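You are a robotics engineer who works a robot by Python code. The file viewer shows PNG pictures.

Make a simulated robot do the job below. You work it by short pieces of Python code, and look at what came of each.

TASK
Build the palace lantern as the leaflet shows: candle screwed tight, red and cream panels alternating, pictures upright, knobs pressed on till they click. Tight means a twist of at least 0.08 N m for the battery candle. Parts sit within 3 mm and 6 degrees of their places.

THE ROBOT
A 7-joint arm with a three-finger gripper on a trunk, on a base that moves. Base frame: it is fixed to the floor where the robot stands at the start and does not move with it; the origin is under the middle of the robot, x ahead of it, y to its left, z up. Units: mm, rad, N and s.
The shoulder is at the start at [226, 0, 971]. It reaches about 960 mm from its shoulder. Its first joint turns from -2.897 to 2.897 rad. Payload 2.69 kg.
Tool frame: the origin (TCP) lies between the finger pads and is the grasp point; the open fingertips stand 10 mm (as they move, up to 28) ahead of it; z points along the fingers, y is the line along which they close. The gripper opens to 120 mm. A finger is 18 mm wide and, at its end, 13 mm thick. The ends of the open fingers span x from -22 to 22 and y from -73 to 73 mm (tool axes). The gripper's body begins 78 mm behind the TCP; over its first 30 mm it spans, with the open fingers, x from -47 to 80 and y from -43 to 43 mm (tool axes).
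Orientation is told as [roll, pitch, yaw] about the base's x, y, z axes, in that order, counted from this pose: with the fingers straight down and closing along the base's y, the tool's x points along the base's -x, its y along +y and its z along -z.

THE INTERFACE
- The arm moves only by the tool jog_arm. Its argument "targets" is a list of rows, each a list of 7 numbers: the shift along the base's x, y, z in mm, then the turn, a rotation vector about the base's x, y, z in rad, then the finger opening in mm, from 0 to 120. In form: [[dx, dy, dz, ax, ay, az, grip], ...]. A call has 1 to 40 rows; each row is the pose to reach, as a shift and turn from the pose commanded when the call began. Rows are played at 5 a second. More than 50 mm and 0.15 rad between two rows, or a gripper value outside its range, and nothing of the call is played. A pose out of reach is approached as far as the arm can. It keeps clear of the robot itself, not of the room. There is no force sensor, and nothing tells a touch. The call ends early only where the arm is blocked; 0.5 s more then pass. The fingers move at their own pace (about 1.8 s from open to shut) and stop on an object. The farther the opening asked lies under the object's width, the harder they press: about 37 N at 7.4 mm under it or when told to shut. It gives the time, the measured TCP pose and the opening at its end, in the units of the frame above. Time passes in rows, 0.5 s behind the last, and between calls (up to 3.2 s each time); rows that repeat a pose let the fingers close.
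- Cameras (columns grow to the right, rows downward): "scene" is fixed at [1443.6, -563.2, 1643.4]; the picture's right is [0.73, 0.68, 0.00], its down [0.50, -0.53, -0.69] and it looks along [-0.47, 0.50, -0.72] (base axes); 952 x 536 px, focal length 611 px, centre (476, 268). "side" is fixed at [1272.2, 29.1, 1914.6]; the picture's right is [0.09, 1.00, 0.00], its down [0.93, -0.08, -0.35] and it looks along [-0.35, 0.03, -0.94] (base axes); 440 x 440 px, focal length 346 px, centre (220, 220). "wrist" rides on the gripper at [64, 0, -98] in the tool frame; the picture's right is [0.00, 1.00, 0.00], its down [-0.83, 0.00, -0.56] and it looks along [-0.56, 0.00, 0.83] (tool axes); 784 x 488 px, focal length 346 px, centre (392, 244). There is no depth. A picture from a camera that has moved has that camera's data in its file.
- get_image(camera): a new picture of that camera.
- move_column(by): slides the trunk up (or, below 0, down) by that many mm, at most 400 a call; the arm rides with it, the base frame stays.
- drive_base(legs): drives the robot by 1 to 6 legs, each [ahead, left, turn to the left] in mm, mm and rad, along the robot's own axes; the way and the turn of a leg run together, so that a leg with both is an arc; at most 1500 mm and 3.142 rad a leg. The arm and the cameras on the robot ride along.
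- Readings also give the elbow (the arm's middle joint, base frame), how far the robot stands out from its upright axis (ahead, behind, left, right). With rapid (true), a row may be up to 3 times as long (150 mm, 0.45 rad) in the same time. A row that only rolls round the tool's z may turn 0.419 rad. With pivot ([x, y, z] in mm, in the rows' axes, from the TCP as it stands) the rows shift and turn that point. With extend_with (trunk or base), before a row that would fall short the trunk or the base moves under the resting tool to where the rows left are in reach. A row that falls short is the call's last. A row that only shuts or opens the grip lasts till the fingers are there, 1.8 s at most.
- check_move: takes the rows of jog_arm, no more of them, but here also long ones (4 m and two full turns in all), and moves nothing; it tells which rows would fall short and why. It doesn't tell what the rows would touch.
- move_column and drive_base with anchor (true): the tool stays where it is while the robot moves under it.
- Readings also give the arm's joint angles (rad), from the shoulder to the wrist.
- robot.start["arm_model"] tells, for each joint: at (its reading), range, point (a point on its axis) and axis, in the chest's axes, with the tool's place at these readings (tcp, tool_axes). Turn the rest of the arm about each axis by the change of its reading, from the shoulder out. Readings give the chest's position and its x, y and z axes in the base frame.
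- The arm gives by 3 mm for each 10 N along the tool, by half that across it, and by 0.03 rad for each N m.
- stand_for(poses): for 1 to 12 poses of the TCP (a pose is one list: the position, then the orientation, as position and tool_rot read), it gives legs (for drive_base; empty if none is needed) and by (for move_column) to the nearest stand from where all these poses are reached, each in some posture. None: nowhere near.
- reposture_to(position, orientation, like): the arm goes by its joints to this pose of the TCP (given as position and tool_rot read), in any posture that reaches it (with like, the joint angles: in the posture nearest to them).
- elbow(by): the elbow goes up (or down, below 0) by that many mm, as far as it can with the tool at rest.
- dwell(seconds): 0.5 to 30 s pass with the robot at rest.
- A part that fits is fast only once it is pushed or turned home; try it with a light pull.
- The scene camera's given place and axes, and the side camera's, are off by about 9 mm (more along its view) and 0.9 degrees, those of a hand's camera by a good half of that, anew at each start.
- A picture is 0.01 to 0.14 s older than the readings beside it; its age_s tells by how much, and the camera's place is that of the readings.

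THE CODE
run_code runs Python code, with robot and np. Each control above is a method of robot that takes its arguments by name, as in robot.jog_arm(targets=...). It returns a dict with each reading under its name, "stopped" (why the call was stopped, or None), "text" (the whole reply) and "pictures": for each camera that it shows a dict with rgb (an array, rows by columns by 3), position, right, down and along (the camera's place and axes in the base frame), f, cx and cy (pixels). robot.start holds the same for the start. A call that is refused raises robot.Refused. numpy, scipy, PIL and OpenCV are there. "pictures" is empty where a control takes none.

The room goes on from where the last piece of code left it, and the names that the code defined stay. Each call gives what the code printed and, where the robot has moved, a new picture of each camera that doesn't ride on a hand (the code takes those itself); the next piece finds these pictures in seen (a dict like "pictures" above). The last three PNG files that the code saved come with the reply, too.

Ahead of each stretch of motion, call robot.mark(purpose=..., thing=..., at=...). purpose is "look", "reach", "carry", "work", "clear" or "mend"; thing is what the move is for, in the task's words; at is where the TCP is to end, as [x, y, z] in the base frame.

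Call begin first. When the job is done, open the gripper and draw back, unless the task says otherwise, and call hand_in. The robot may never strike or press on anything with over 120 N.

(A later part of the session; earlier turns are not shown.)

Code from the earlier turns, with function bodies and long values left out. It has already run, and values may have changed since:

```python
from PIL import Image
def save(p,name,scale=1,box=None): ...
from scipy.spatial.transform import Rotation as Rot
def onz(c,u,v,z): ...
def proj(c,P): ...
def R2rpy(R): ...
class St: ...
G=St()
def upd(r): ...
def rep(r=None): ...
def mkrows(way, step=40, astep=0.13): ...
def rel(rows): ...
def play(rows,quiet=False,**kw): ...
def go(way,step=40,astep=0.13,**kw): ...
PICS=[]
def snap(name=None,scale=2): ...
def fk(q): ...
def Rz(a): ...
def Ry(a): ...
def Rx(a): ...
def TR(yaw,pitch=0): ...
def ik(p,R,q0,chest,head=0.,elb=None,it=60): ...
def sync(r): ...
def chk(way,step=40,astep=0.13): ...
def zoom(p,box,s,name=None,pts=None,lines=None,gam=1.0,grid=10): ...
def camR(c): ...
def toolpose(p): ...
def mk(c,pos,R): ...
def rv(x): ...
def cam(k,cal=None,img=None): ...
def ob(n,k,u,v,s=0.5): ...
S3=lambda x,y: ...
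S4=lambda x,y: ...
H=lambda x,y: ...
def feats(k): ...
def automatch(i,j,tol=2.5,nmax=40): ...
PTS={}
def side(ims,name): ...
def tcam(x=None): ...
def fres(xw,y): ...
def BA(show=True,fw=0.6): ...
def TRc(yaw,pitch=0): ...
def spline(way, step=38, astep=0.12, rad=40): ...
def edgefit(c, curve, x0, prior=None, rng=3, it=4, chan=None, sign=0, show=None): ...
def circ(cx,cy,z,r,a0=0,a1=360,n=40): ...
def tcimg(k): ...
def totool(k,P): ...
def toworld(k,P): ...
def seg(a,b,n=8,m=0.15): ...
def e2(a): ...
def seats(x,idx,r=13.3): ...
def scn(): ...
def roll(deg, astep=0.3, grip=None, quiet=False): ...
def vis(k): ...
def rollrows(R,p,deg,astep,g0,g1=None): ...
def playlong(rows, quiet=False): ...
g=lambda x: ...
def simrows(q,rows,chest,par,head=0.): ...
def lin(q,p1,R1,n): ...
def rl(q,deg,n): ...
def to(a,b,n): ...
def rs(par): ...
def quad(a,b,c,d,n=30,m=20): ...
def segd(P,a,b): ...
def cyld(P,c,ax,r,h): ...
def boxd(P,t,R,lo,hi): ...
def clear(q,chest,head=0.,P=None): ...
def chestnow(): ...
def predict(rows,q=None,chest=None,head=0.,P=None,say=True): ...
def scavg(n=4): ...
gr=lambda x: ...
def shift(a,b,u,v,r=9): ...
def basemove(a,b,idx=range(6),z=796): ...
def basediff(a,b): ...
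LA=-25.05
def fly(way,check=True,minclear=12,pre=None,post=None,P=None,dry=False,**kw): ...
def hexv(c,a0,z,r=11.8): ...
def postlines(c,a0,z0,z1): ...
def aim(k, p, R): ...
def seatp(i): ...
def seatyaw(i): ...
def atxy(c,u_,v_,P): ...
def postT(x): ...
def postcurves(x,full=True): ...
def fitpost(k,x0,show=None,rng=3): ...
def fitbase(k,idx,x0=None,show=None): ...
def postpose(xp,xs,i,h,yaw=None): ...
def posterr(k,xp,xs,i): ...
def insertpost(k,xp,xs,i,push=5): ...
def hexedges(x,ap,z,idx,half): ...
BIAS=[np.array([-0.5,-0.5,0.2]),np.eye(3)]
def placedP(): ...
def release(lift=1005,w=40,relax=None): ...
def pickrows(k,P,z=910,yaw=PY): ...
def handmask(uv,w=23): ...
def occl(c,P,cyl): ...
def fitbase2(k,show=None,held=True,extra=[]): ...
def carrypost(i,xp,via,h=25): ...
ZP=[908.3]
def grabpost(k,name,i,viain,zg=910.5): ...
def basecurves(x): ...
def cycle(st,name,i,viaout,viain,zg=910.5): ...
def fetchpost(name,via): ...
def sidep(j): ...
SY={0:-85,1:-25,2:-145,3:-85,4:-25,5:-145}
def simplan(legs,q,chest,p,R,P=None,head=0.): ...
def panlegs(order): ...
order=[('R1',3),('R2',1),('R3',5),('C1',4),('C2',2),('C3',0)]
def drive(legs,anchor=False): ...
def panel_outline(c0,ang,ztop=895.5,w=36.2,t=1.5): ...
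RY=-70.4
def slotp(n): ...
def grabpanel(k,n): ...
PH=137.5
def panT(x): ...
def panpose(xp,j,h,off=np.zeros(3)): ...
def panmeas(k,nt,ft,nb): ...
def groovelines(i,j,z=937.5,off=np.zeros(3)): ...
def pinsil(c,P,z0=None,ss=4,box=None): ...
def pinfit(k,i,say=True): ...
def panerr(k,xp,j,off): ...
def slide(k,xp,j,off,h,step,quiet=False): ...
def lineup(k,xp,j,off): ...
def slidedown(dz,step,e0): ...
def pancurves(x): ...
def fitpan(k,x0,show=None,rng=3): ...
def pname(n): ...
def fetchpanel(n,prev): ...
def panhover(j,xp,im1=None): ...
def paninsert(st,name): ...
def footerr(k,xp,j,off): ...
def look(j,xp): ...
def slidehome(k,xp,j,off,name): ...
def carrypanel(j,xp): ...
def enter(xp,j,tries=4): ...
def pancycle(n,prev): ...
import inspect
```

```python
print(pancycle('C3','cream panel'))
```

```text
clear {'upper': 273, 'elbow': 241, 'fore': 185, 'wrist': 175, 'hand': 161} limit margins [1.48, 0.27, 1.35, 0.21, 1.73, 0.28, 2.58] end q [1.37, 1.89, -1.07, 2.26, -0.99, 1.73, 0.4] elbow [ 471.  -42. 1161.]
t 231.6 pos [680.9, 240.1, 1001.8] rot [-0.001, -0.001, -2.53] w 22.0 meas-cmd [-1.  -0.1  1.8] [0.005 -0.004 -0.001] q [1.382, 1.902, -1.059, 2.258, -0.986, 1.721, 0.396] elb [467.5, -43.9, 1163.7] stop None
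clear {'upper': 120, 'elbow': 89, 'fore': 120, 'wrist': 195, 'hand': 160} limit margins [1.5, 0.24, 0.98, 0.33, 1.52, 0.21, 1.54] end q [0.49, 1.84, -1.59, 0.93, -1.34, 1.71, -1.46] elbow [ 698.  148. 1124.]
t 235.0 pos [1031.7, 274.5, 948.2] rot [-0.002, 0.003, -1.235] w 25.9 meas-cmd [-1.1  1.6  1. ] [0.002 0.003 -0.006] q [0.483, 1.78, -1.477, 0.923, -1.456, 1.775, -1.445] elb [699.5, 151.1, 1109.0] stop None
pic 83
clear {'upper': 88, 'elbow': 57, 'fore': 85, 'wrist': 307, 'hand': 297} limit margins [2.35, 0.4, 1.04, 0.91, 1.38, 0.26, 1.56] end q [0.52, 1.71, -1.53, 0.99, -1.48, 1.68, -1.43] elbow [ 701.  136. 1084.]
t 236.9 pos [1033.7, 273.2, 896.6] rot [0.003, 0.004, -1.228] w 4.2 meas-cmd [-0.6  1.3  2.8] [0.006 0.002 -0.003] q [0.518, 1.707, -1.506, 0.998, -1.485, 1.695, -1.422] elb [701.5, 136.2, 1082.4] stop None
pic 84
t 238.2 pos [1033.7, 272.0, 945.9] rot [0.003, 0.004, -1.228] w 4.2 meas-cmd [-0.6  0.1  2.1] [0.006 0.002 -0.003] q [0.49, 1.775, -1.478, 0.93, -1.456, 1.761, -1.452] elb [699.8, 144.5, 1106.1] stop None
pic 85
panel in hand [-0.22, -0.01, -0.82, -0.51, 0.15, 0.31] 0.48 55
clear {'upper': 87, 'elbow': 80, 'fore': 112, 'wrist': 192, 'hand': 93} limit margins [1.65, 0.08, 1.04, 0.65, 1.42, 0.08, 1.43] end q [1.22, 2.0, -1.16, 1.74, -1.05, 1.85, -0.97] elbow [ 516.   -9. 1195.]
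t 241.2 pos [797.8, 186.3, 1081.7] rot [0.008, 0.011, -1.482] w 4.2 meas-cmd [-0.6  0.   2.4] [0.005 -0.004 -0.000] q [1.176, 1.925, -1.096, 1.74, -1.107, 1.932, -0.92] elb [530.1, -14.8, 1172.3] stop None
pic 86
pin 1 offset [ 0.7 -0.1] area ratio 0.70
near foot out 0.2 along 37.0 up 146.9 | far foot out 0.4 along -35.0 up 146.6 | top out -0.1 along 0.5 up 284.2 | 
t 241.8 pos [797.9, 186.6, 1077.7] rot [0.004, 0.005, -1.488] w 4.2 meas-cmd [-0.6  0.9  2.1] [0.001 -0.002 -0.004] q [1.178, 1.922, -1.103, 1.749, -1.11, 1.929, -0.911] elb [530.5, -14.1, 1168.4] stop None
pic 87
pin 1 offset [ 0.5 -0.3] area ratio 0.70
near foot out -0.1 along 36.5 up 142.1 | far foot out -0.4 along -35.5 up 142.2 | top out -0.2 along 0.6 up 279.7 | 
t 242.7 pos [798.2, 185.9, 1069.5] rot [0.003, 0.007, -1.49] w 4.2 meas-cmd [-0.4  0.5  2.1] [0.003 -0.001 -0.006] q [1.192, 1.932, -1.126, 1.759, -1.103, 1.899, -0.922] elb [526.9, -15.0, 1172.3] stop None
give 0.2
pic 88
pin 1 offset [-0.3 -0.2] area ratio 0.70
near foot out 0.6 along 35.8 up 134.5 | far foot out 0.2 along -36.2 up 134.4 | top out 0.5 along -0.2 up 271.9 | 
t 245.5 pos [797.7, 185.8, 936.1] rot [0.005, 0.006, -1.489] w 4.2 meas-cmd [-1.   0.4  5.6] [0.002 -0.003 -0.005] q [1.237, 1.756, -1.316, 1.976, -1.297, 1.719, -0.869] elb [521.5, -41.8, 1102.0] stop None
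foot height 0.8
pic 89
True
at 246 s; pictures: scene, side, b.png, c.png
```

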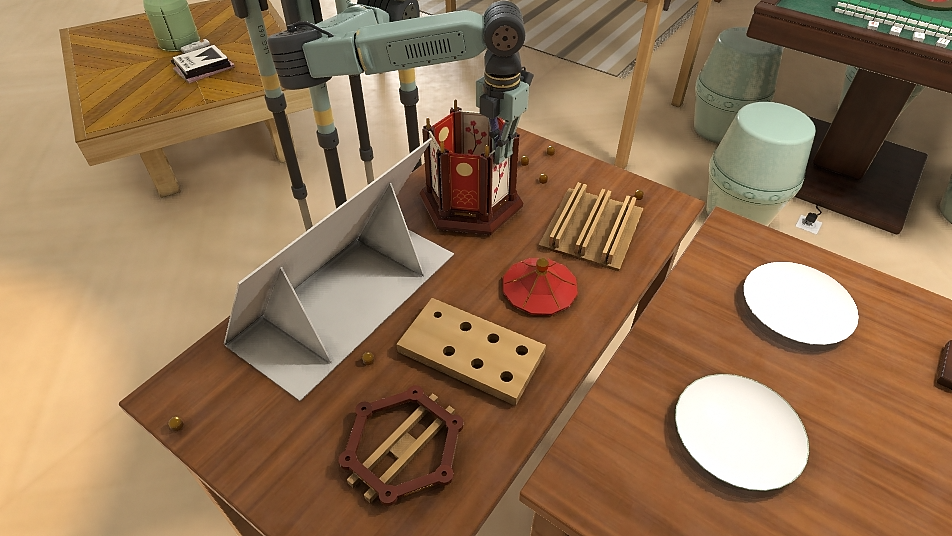

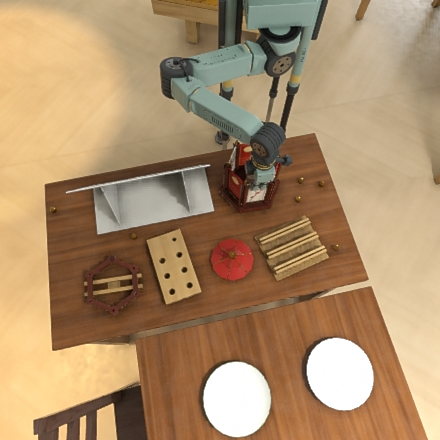

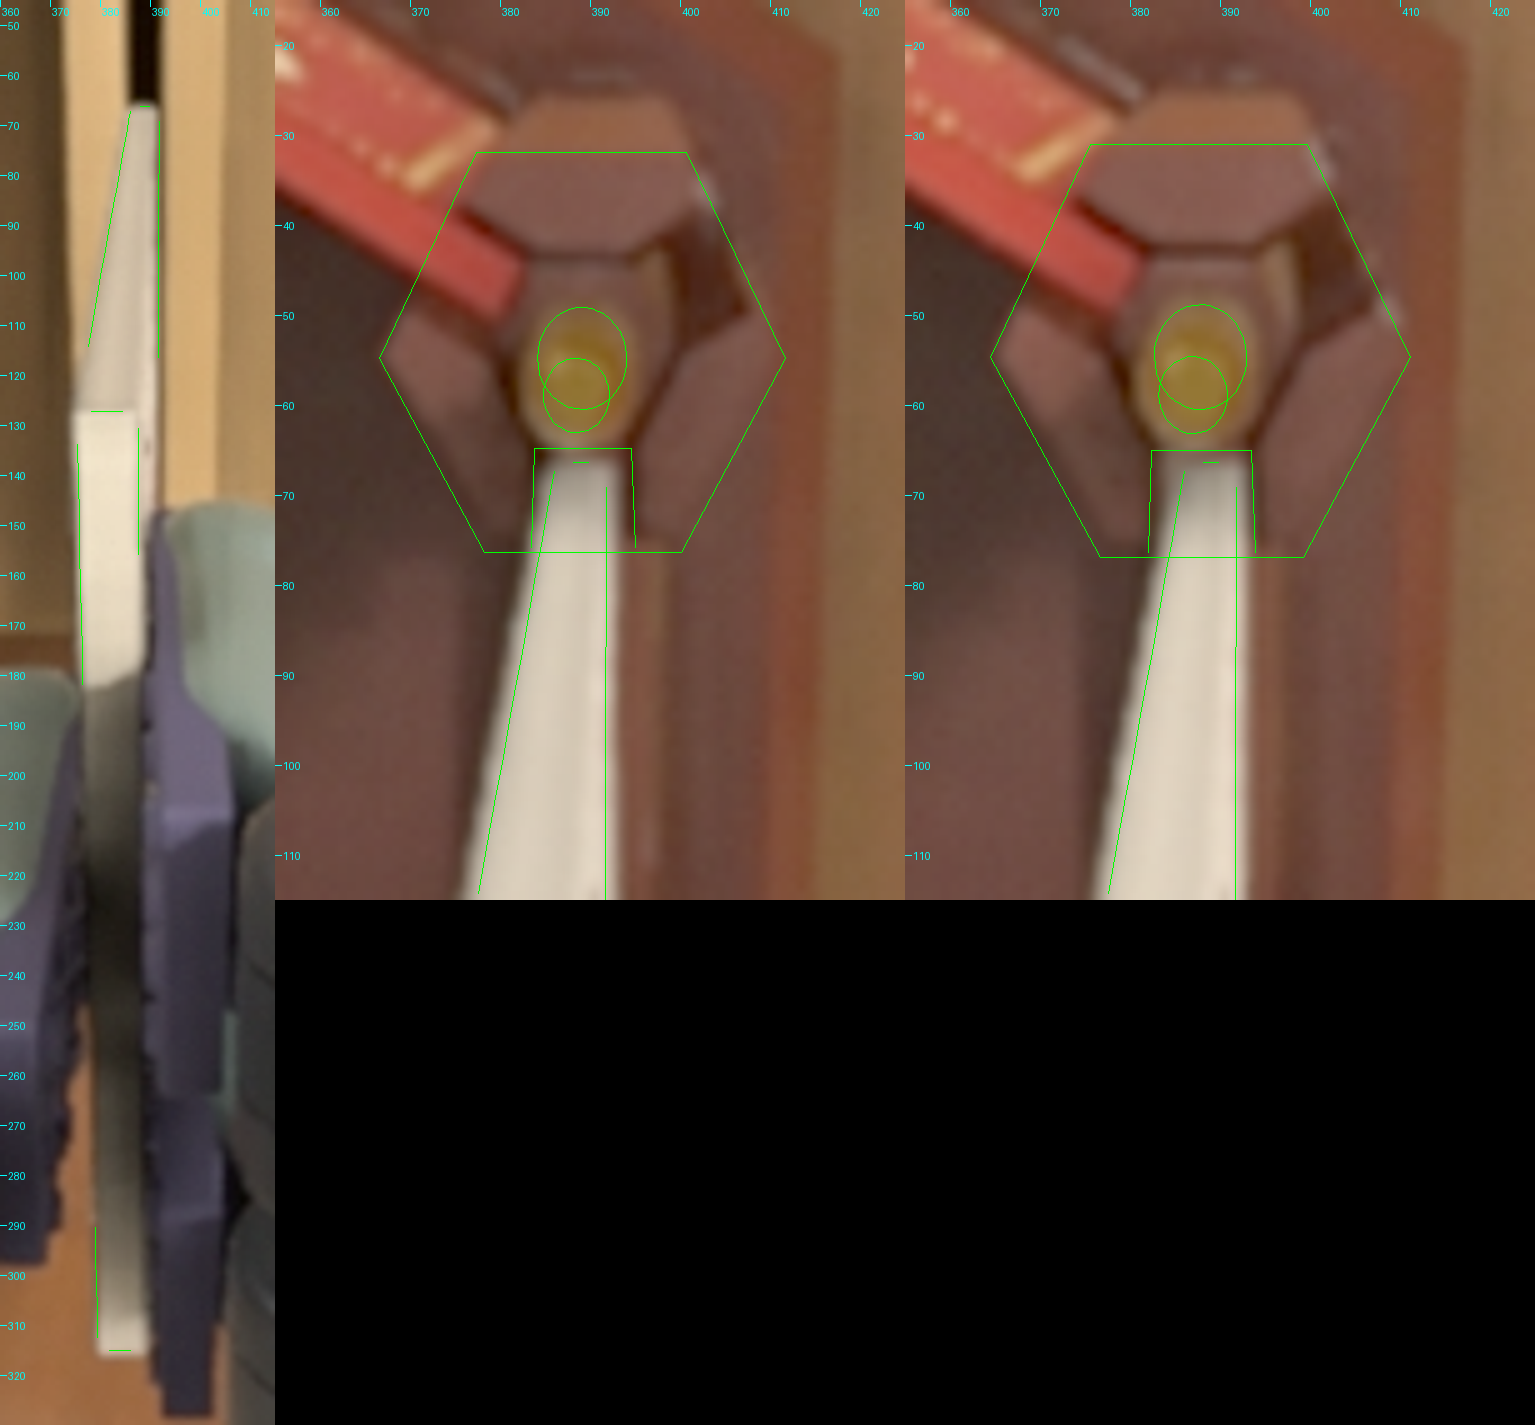

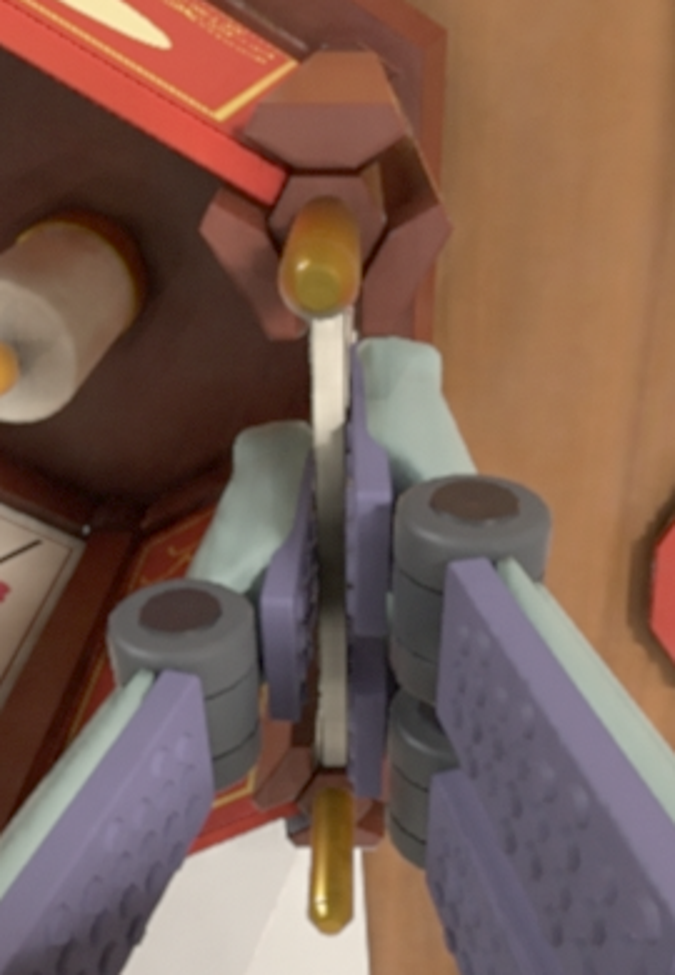

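```python
rc=np.array([1046,-312,774.])
for k in range(len(PICS)):
    c=cam(k);u=proj(c,rc[None])[0];d=(rc-c['position'])@c['along']
    if d>0 and 0<u[0]<784 and 0<u[1]<488: print(k,u.round(),round(d))
print({k:np.round(v,1).tolist() for k,v in PTS.items() if k[:2]=='rh' or k[0]=='k'})
```

```text
0 [319. 446.] 602
1 [314. 387.] 644
2 [304. 269.] 566
3 [169. 172.] 377
4 [ 80. 232.] 267
5 [  3. 283.] 213
19 [479. 403.] 559
20 [194. 246.] 347
21 [167. 281.] 305
22 [  6. 357.] 502
27 [147. 204.] 320
28 [113. 236.] 279
29 [144. 214.] 314
30 [362. 486.] 638
31 [ 97. 156.] 297
32 [ 83. 156.] 283
33 [435. 461.] 602
34 [240. 222.] 330
35 [215. 252.] 288
36 [233. 228.] 322
38 [196. 173.] 304
39 [161. 202.] 262
40 [188. 182.] 295
41 [ 41. 351.] 426
42 [145. 119.] 279
43 [ 96. 136.] 237
44 [133. 120.] 271
45 [343. 440.] 558
46 [358. 411.] 602
47 [314. 476.] 743
51 [581. 381.] 655
52 [583. 388.] 641
53 [621. 465.] 532
57 [192. 372.] 655
58 [185. 368.] 647
59 [186. 371.] 649
60 [186. 371.] 649
61 [180. 384.] 637
62 [179. 388.] 629
63 [130. 469.] 514
70 [347. 466.] 568
72 [346. 466.] 567
73 [268. 371.] 654
74 [267. 373.] 649
75 [266. 377.] 642
76 [238. 452.] 531
77 [314. 464.] 571
79 [313. 465.] 567
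83 [282. 464.] 572
85 [278. 466.] 566
86 [497. 383.] 656
87 [500. 383.] 652
88 [502. 387.] 645
89 [523. 465.] 534
{'rh0': [962.6, -316.9, 773.9], 'rh1': [1010.5, -387.8, 773.1], 'rh2': [1095.5, -381.8, 773.6], 'rh3': [1132.8, -305.1, 773.5], 'rh4': [1084.7, -234.6, 773.6], 'rh5': [999.7, -240.7, 773.7], 'k5': [883.1, -245.4, 759.4], 'k6': [759.3, -535.6, 759.6], 'k1': [715.0, 372.7, 758.2], 'k2': [734.4, 446.0, 758.0], 'k3': [789.3, 350.3, 757.5], 'k4': [980.0, 453.0, 757.9]}
at 246 s; pictures: none, as the robot has not moved
```

```python
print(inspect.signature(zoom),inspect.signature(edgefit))
def around(k,P,r,scale,**kw):
    c=cam(k);u=proj(c,np.array(P,float)[None])[0];h,w=c['rgb'].shape[:2]
    b=(int(max(0,u[0]-r)),int(max(0,u[1]-r)),int(min(w,u[0]+r)),int(min(h,u[1]+r)))
    return zoom(c,b,scale,**kw)
around(39,rc,170,4,gam=.8).save('a.png')
around(35,rc,150,4,gam=.8).save('b.png')
around('sc',rc,80,7,gam=.8).save('c.png')
```

```text
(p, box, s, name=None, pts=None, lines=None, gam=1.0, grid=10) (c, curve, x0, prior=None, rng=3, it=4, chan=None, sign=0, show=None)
at 246 s; pictures: a.png, b.png, c.png
```

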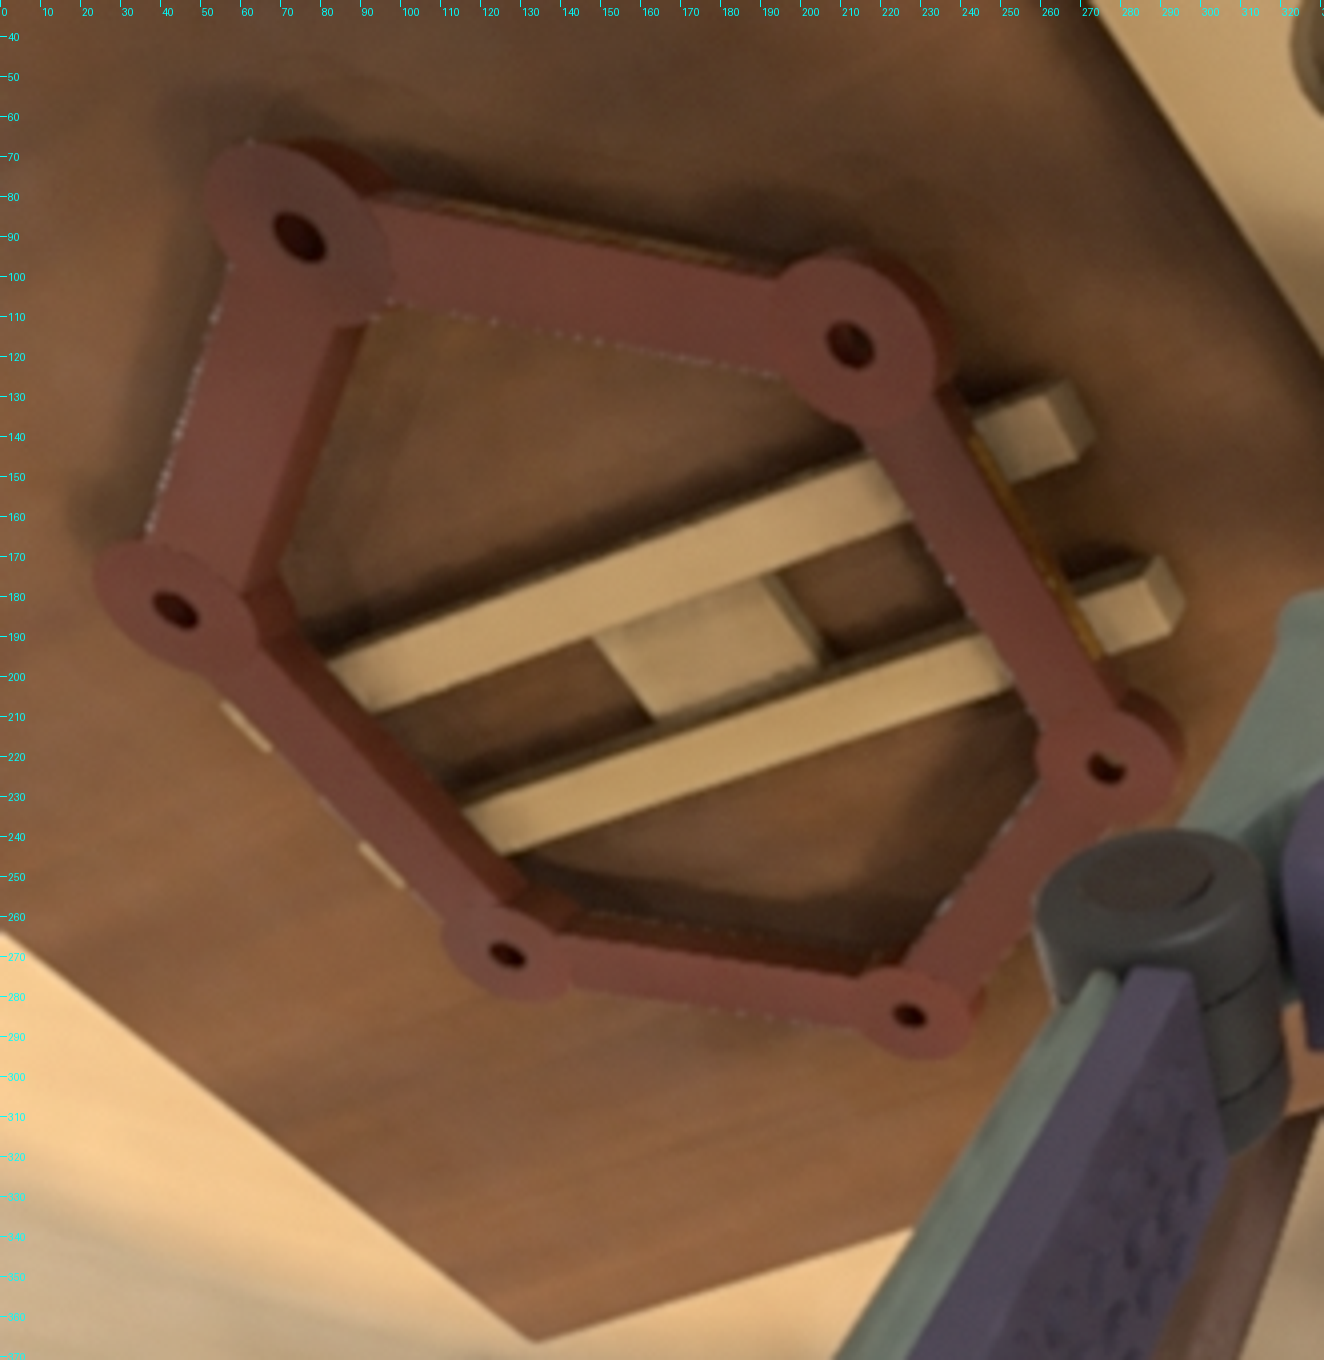

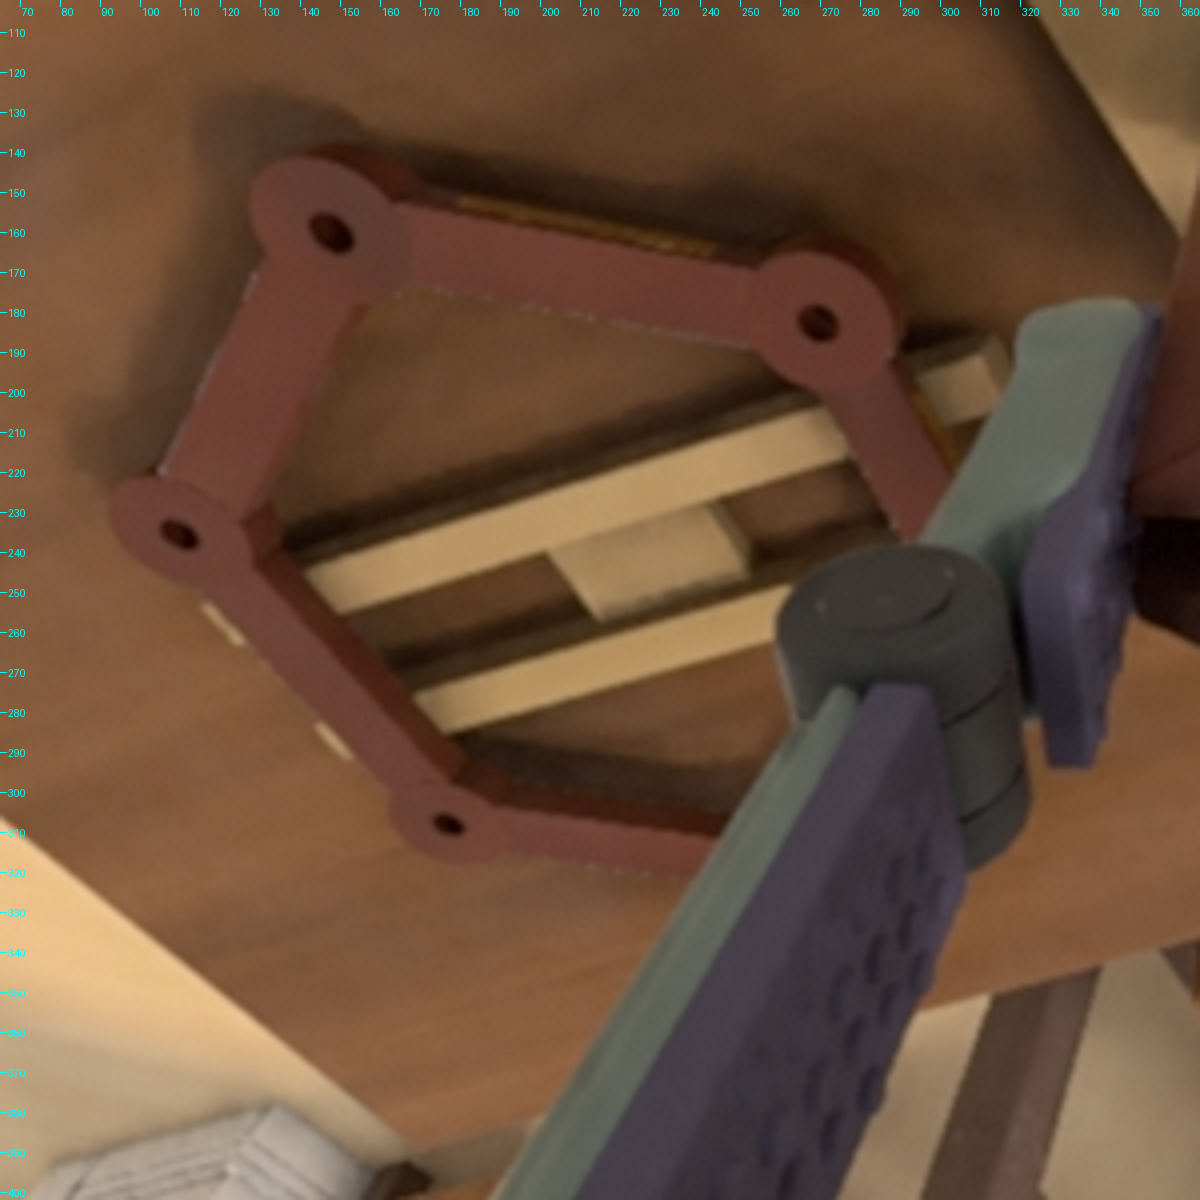

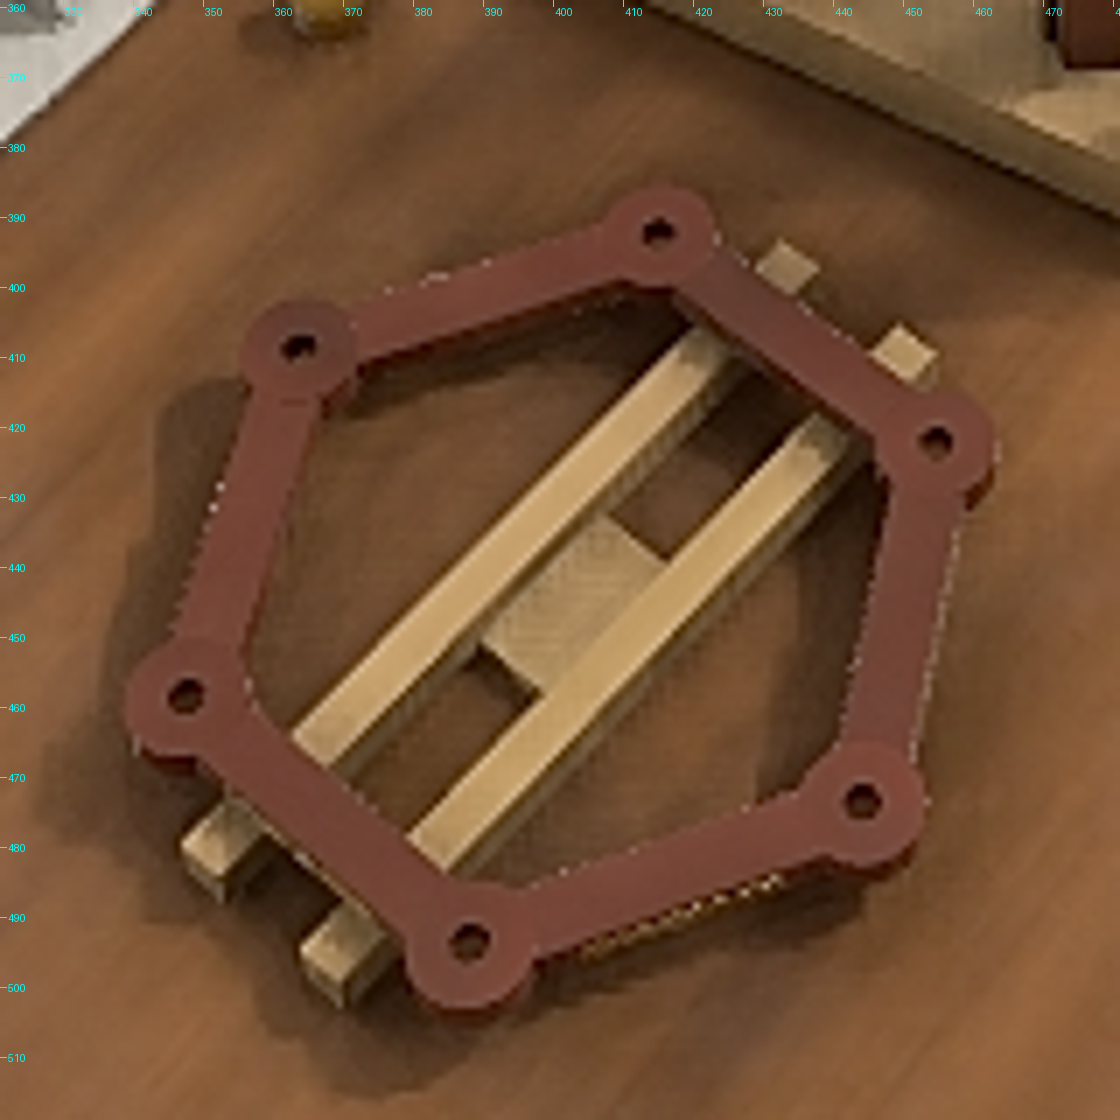

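```python
lc=np.array([718,-185,880.])
for k in range(len(PICS)):
    c=cam(k);u=proj(c,lc[None])[0];d=(lc-c['position'])@c['along']
    if d>0 and 0<u[0]<784 and 0<u[1]<488 and c['position'][0]<680: print(k,u.round(),round(d),c['position'].round())
def ringcurves(x,bosses=True):
    cx,cy,z,a,r,bw,rb,rh=x[:8];L=[]
    V=[np.array([cx,cy,z])+r*e2(a+60*i) for i in range(6)]
    for i in range(6):
        n=e2(a+60*i+30)
        for s in (1,-1): L.append(seg(V[i]+s*bw/2*n,V[(i+1)%6]+s*bw/2*n,8,.22))
        L.append(circ(*V[i],rh,n=16));L.append(circ(*V[i],rb,a+60*i-70,a+60*i+70,n=12))
    return L
print(e2(0))
x0=[1047.6,-311.2,773.6,4,85.3,16,14,3.8]
xr,e,n=edgefit([cam(k) for k in (39,40,38,43,44,42,28,4)],ringcurves,x0,rng=2.5,it=5);print(np.round(xr,2),e,n)
for k in (39,40,43,28,4):
    x,e,n=edgefit(cam(k),ringcurves,xr,prior=[5,5,.05,5,1,1,1,1],rng=2.5,it=5);print(k,np.round(x,2),e,n)
c=cam(43);x,e,n=edgefit(c,ringcurves,xr,prior=[5,5,.05,5,1,1,1,1],rng=2.5,it=5)
around(43,rc,170,4,gam=.8,lines=[proj(c,L) for L in ringcurves(x)]).save('a.png')
save(PICS[0],'b.png',2)
```

```text
0 [391. 389.] 331 [ 419. -182. 1078.]
1 [375. 294.] 373 [ 467. -164. 1160.]
33 [268. 438.] 352 [ 621.  188. 1055.]
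51 [420. 377.] 486 [ 649.  236. 1181.]
52 [418. 387.] 472 [ 652.  235. 1165.]
73 [150. 250.] 371 [ 637.  145. 1180.]
74 [147. 252.] 366 [ 638.  143. 1175.]
75 [143. 257.] 359 [ 638.  143. 1167.]
76 [ 29. 366.] 248 [ 638.  142. 1033.]
[1. 0. 0.]
[1048.2 -311.8  772.9    4.2   85.1   16.    13.7    3.6] 0.5 1668
39 [1048.5 -311.8  772.9    4.3   84.9   15.9   13.6    3.6] 0.26 250
40 [1048.1 -311.7  772.9    4.3   85.    16.    13.7    3.6] 0.25 265
43 [1048.4 -311.4  772.9    4.2   85.    16.1   13.6    3.7] 0.24 177
28 [1048.1 -311.7  772.9    4.3   85.1   16.2   13.7    3.6] 0.25 201
4 [1048.6 -311.6  772.9    4.1   85.2   16.    13.7    3.5] 0.25 193
at 246 s; pictures: a.png, b.png
```

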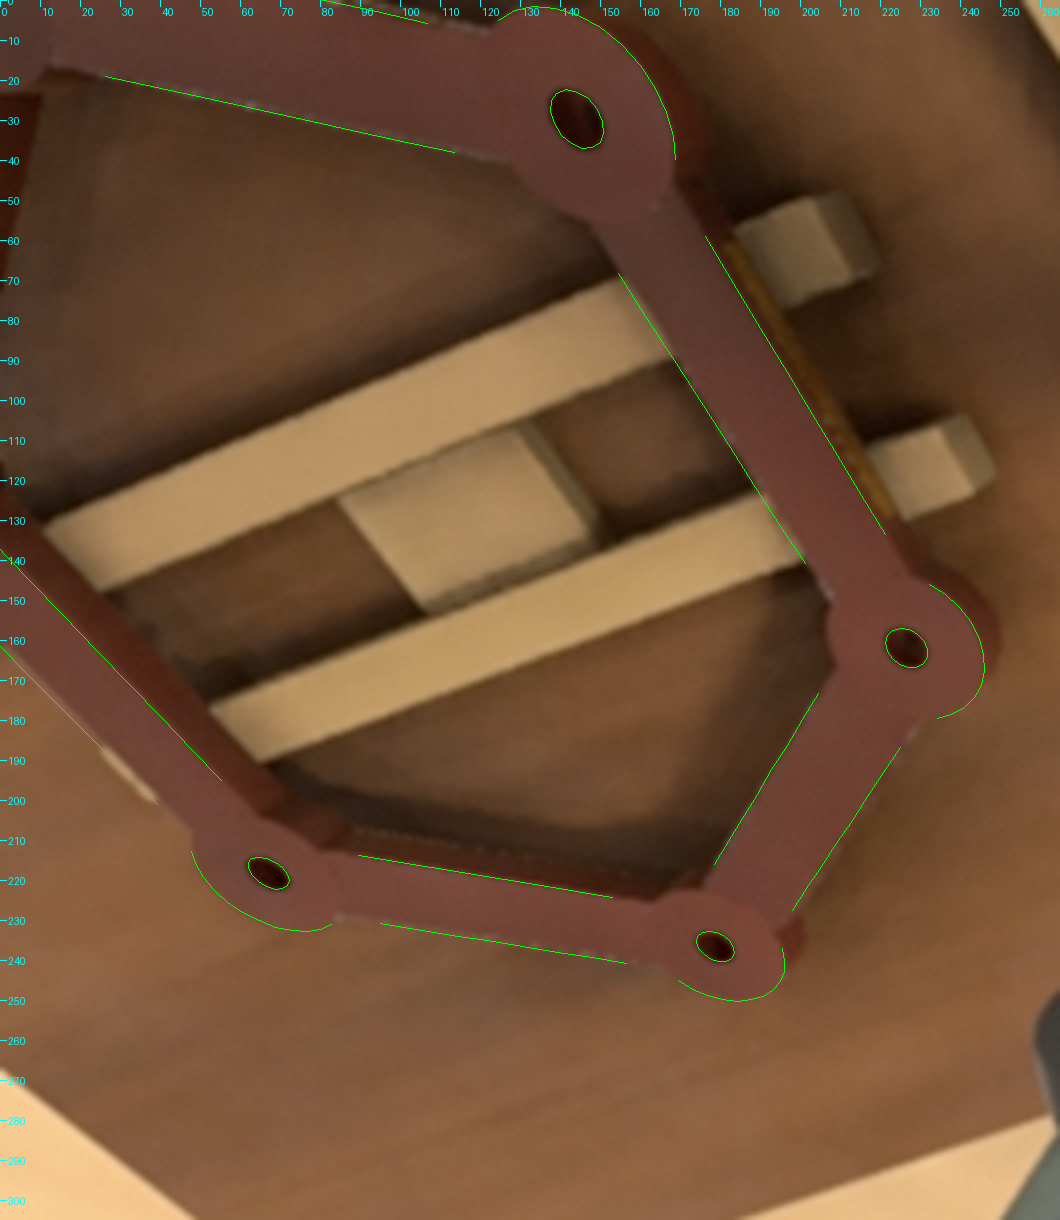

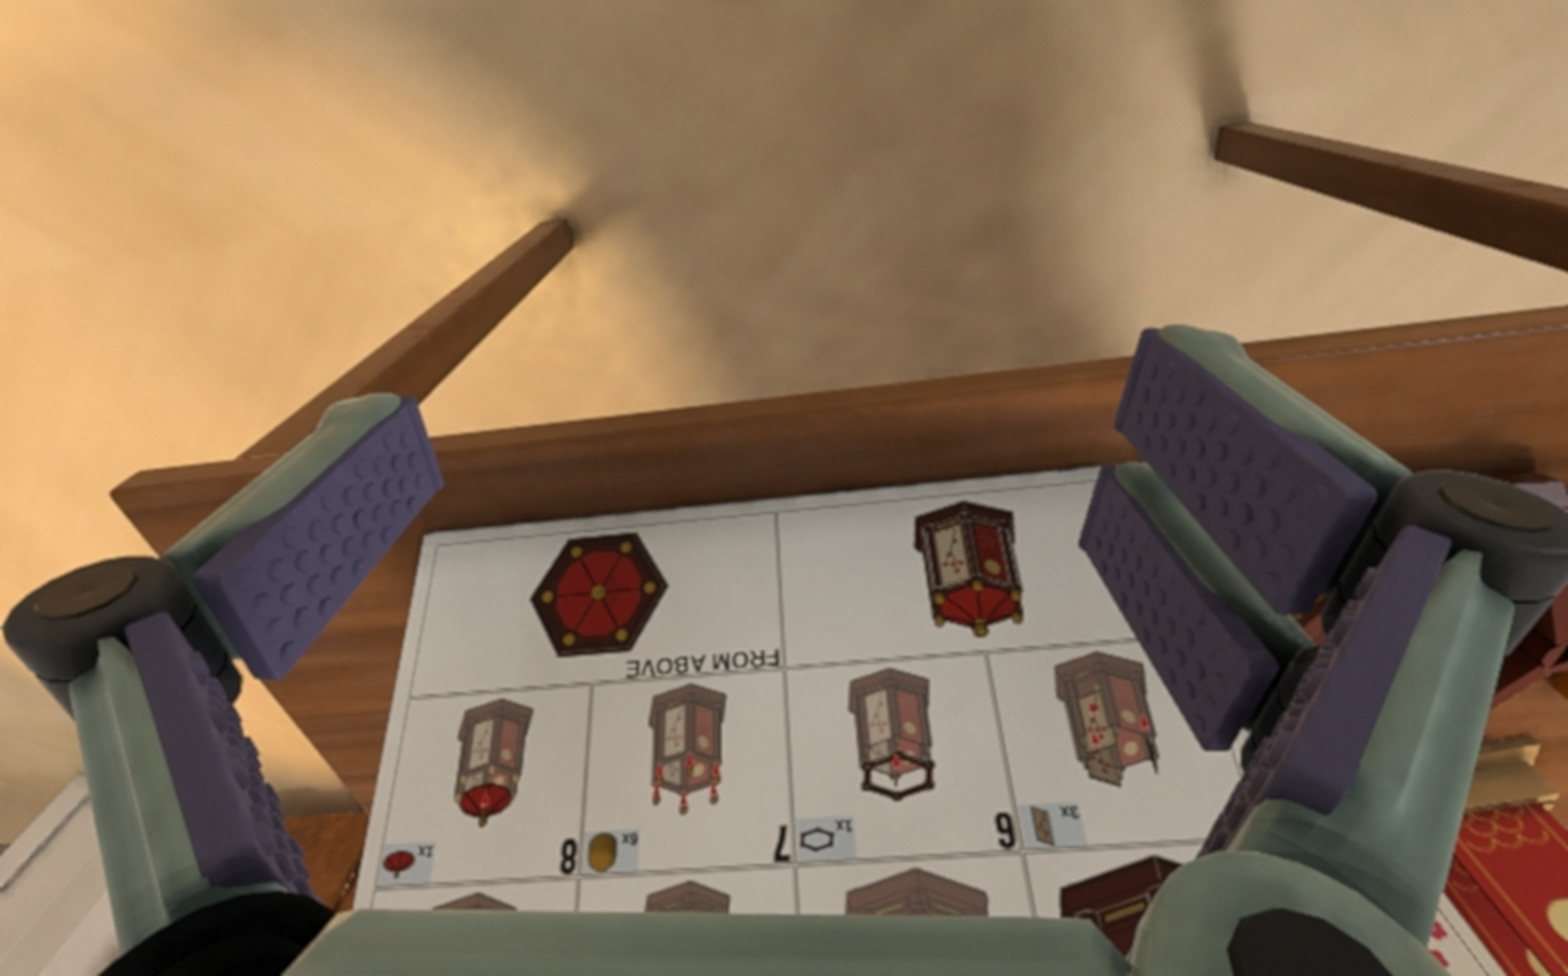

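```python
im=Image.fromarray(PICS[0]['rgb']).crop((180,230,560,450)).rotate(180).resize((1900,1100),Image.LANCZOS);im.save('a.png')
c=cam(39)
xq=np.array([1048.5,-311.8,772.9,4.3,84.9,16,13.7,3.6])
ls=[]
for dz in (0,10):
    y=xq.copy();y[2]-=dz;ls+=[proj(c,L) for L in ringcurves(y)]
zoom(c,(20,50,310,310),5,'b.png',gam=.6,lines=ls)
# rails
for u in [(82,196),(93,209),(219,144),(227,158),(116,233),(126,245),(247,189),(253,202),(261,129),(267,145),(288,171),(292,188)]: print(onz(c,*u,763).round(1))
zoom(cam(43),(140,20,260,180),8,'c.png',gam=.5)
```

```text
[1029.4 -379.4  763. ]
[1041.3 -379.2  763. ]
[1019.4 -252.6  763. ]
[1030.1 -252.2  763. ]
[1065.4 -376.6  763. ]
[1078.  -376.5  763. ]
[1056.3 -249.8  763. ]
[1067.6 -250.5  763. ]
[1017.2 -218.4  763. ]
[1028.6 -219.3  763. ]
[1050.6 -212.8  763. ]
[1064.2 -215.5  763. ]
at 246 s; pictures: a.png, b.png, c.png
```

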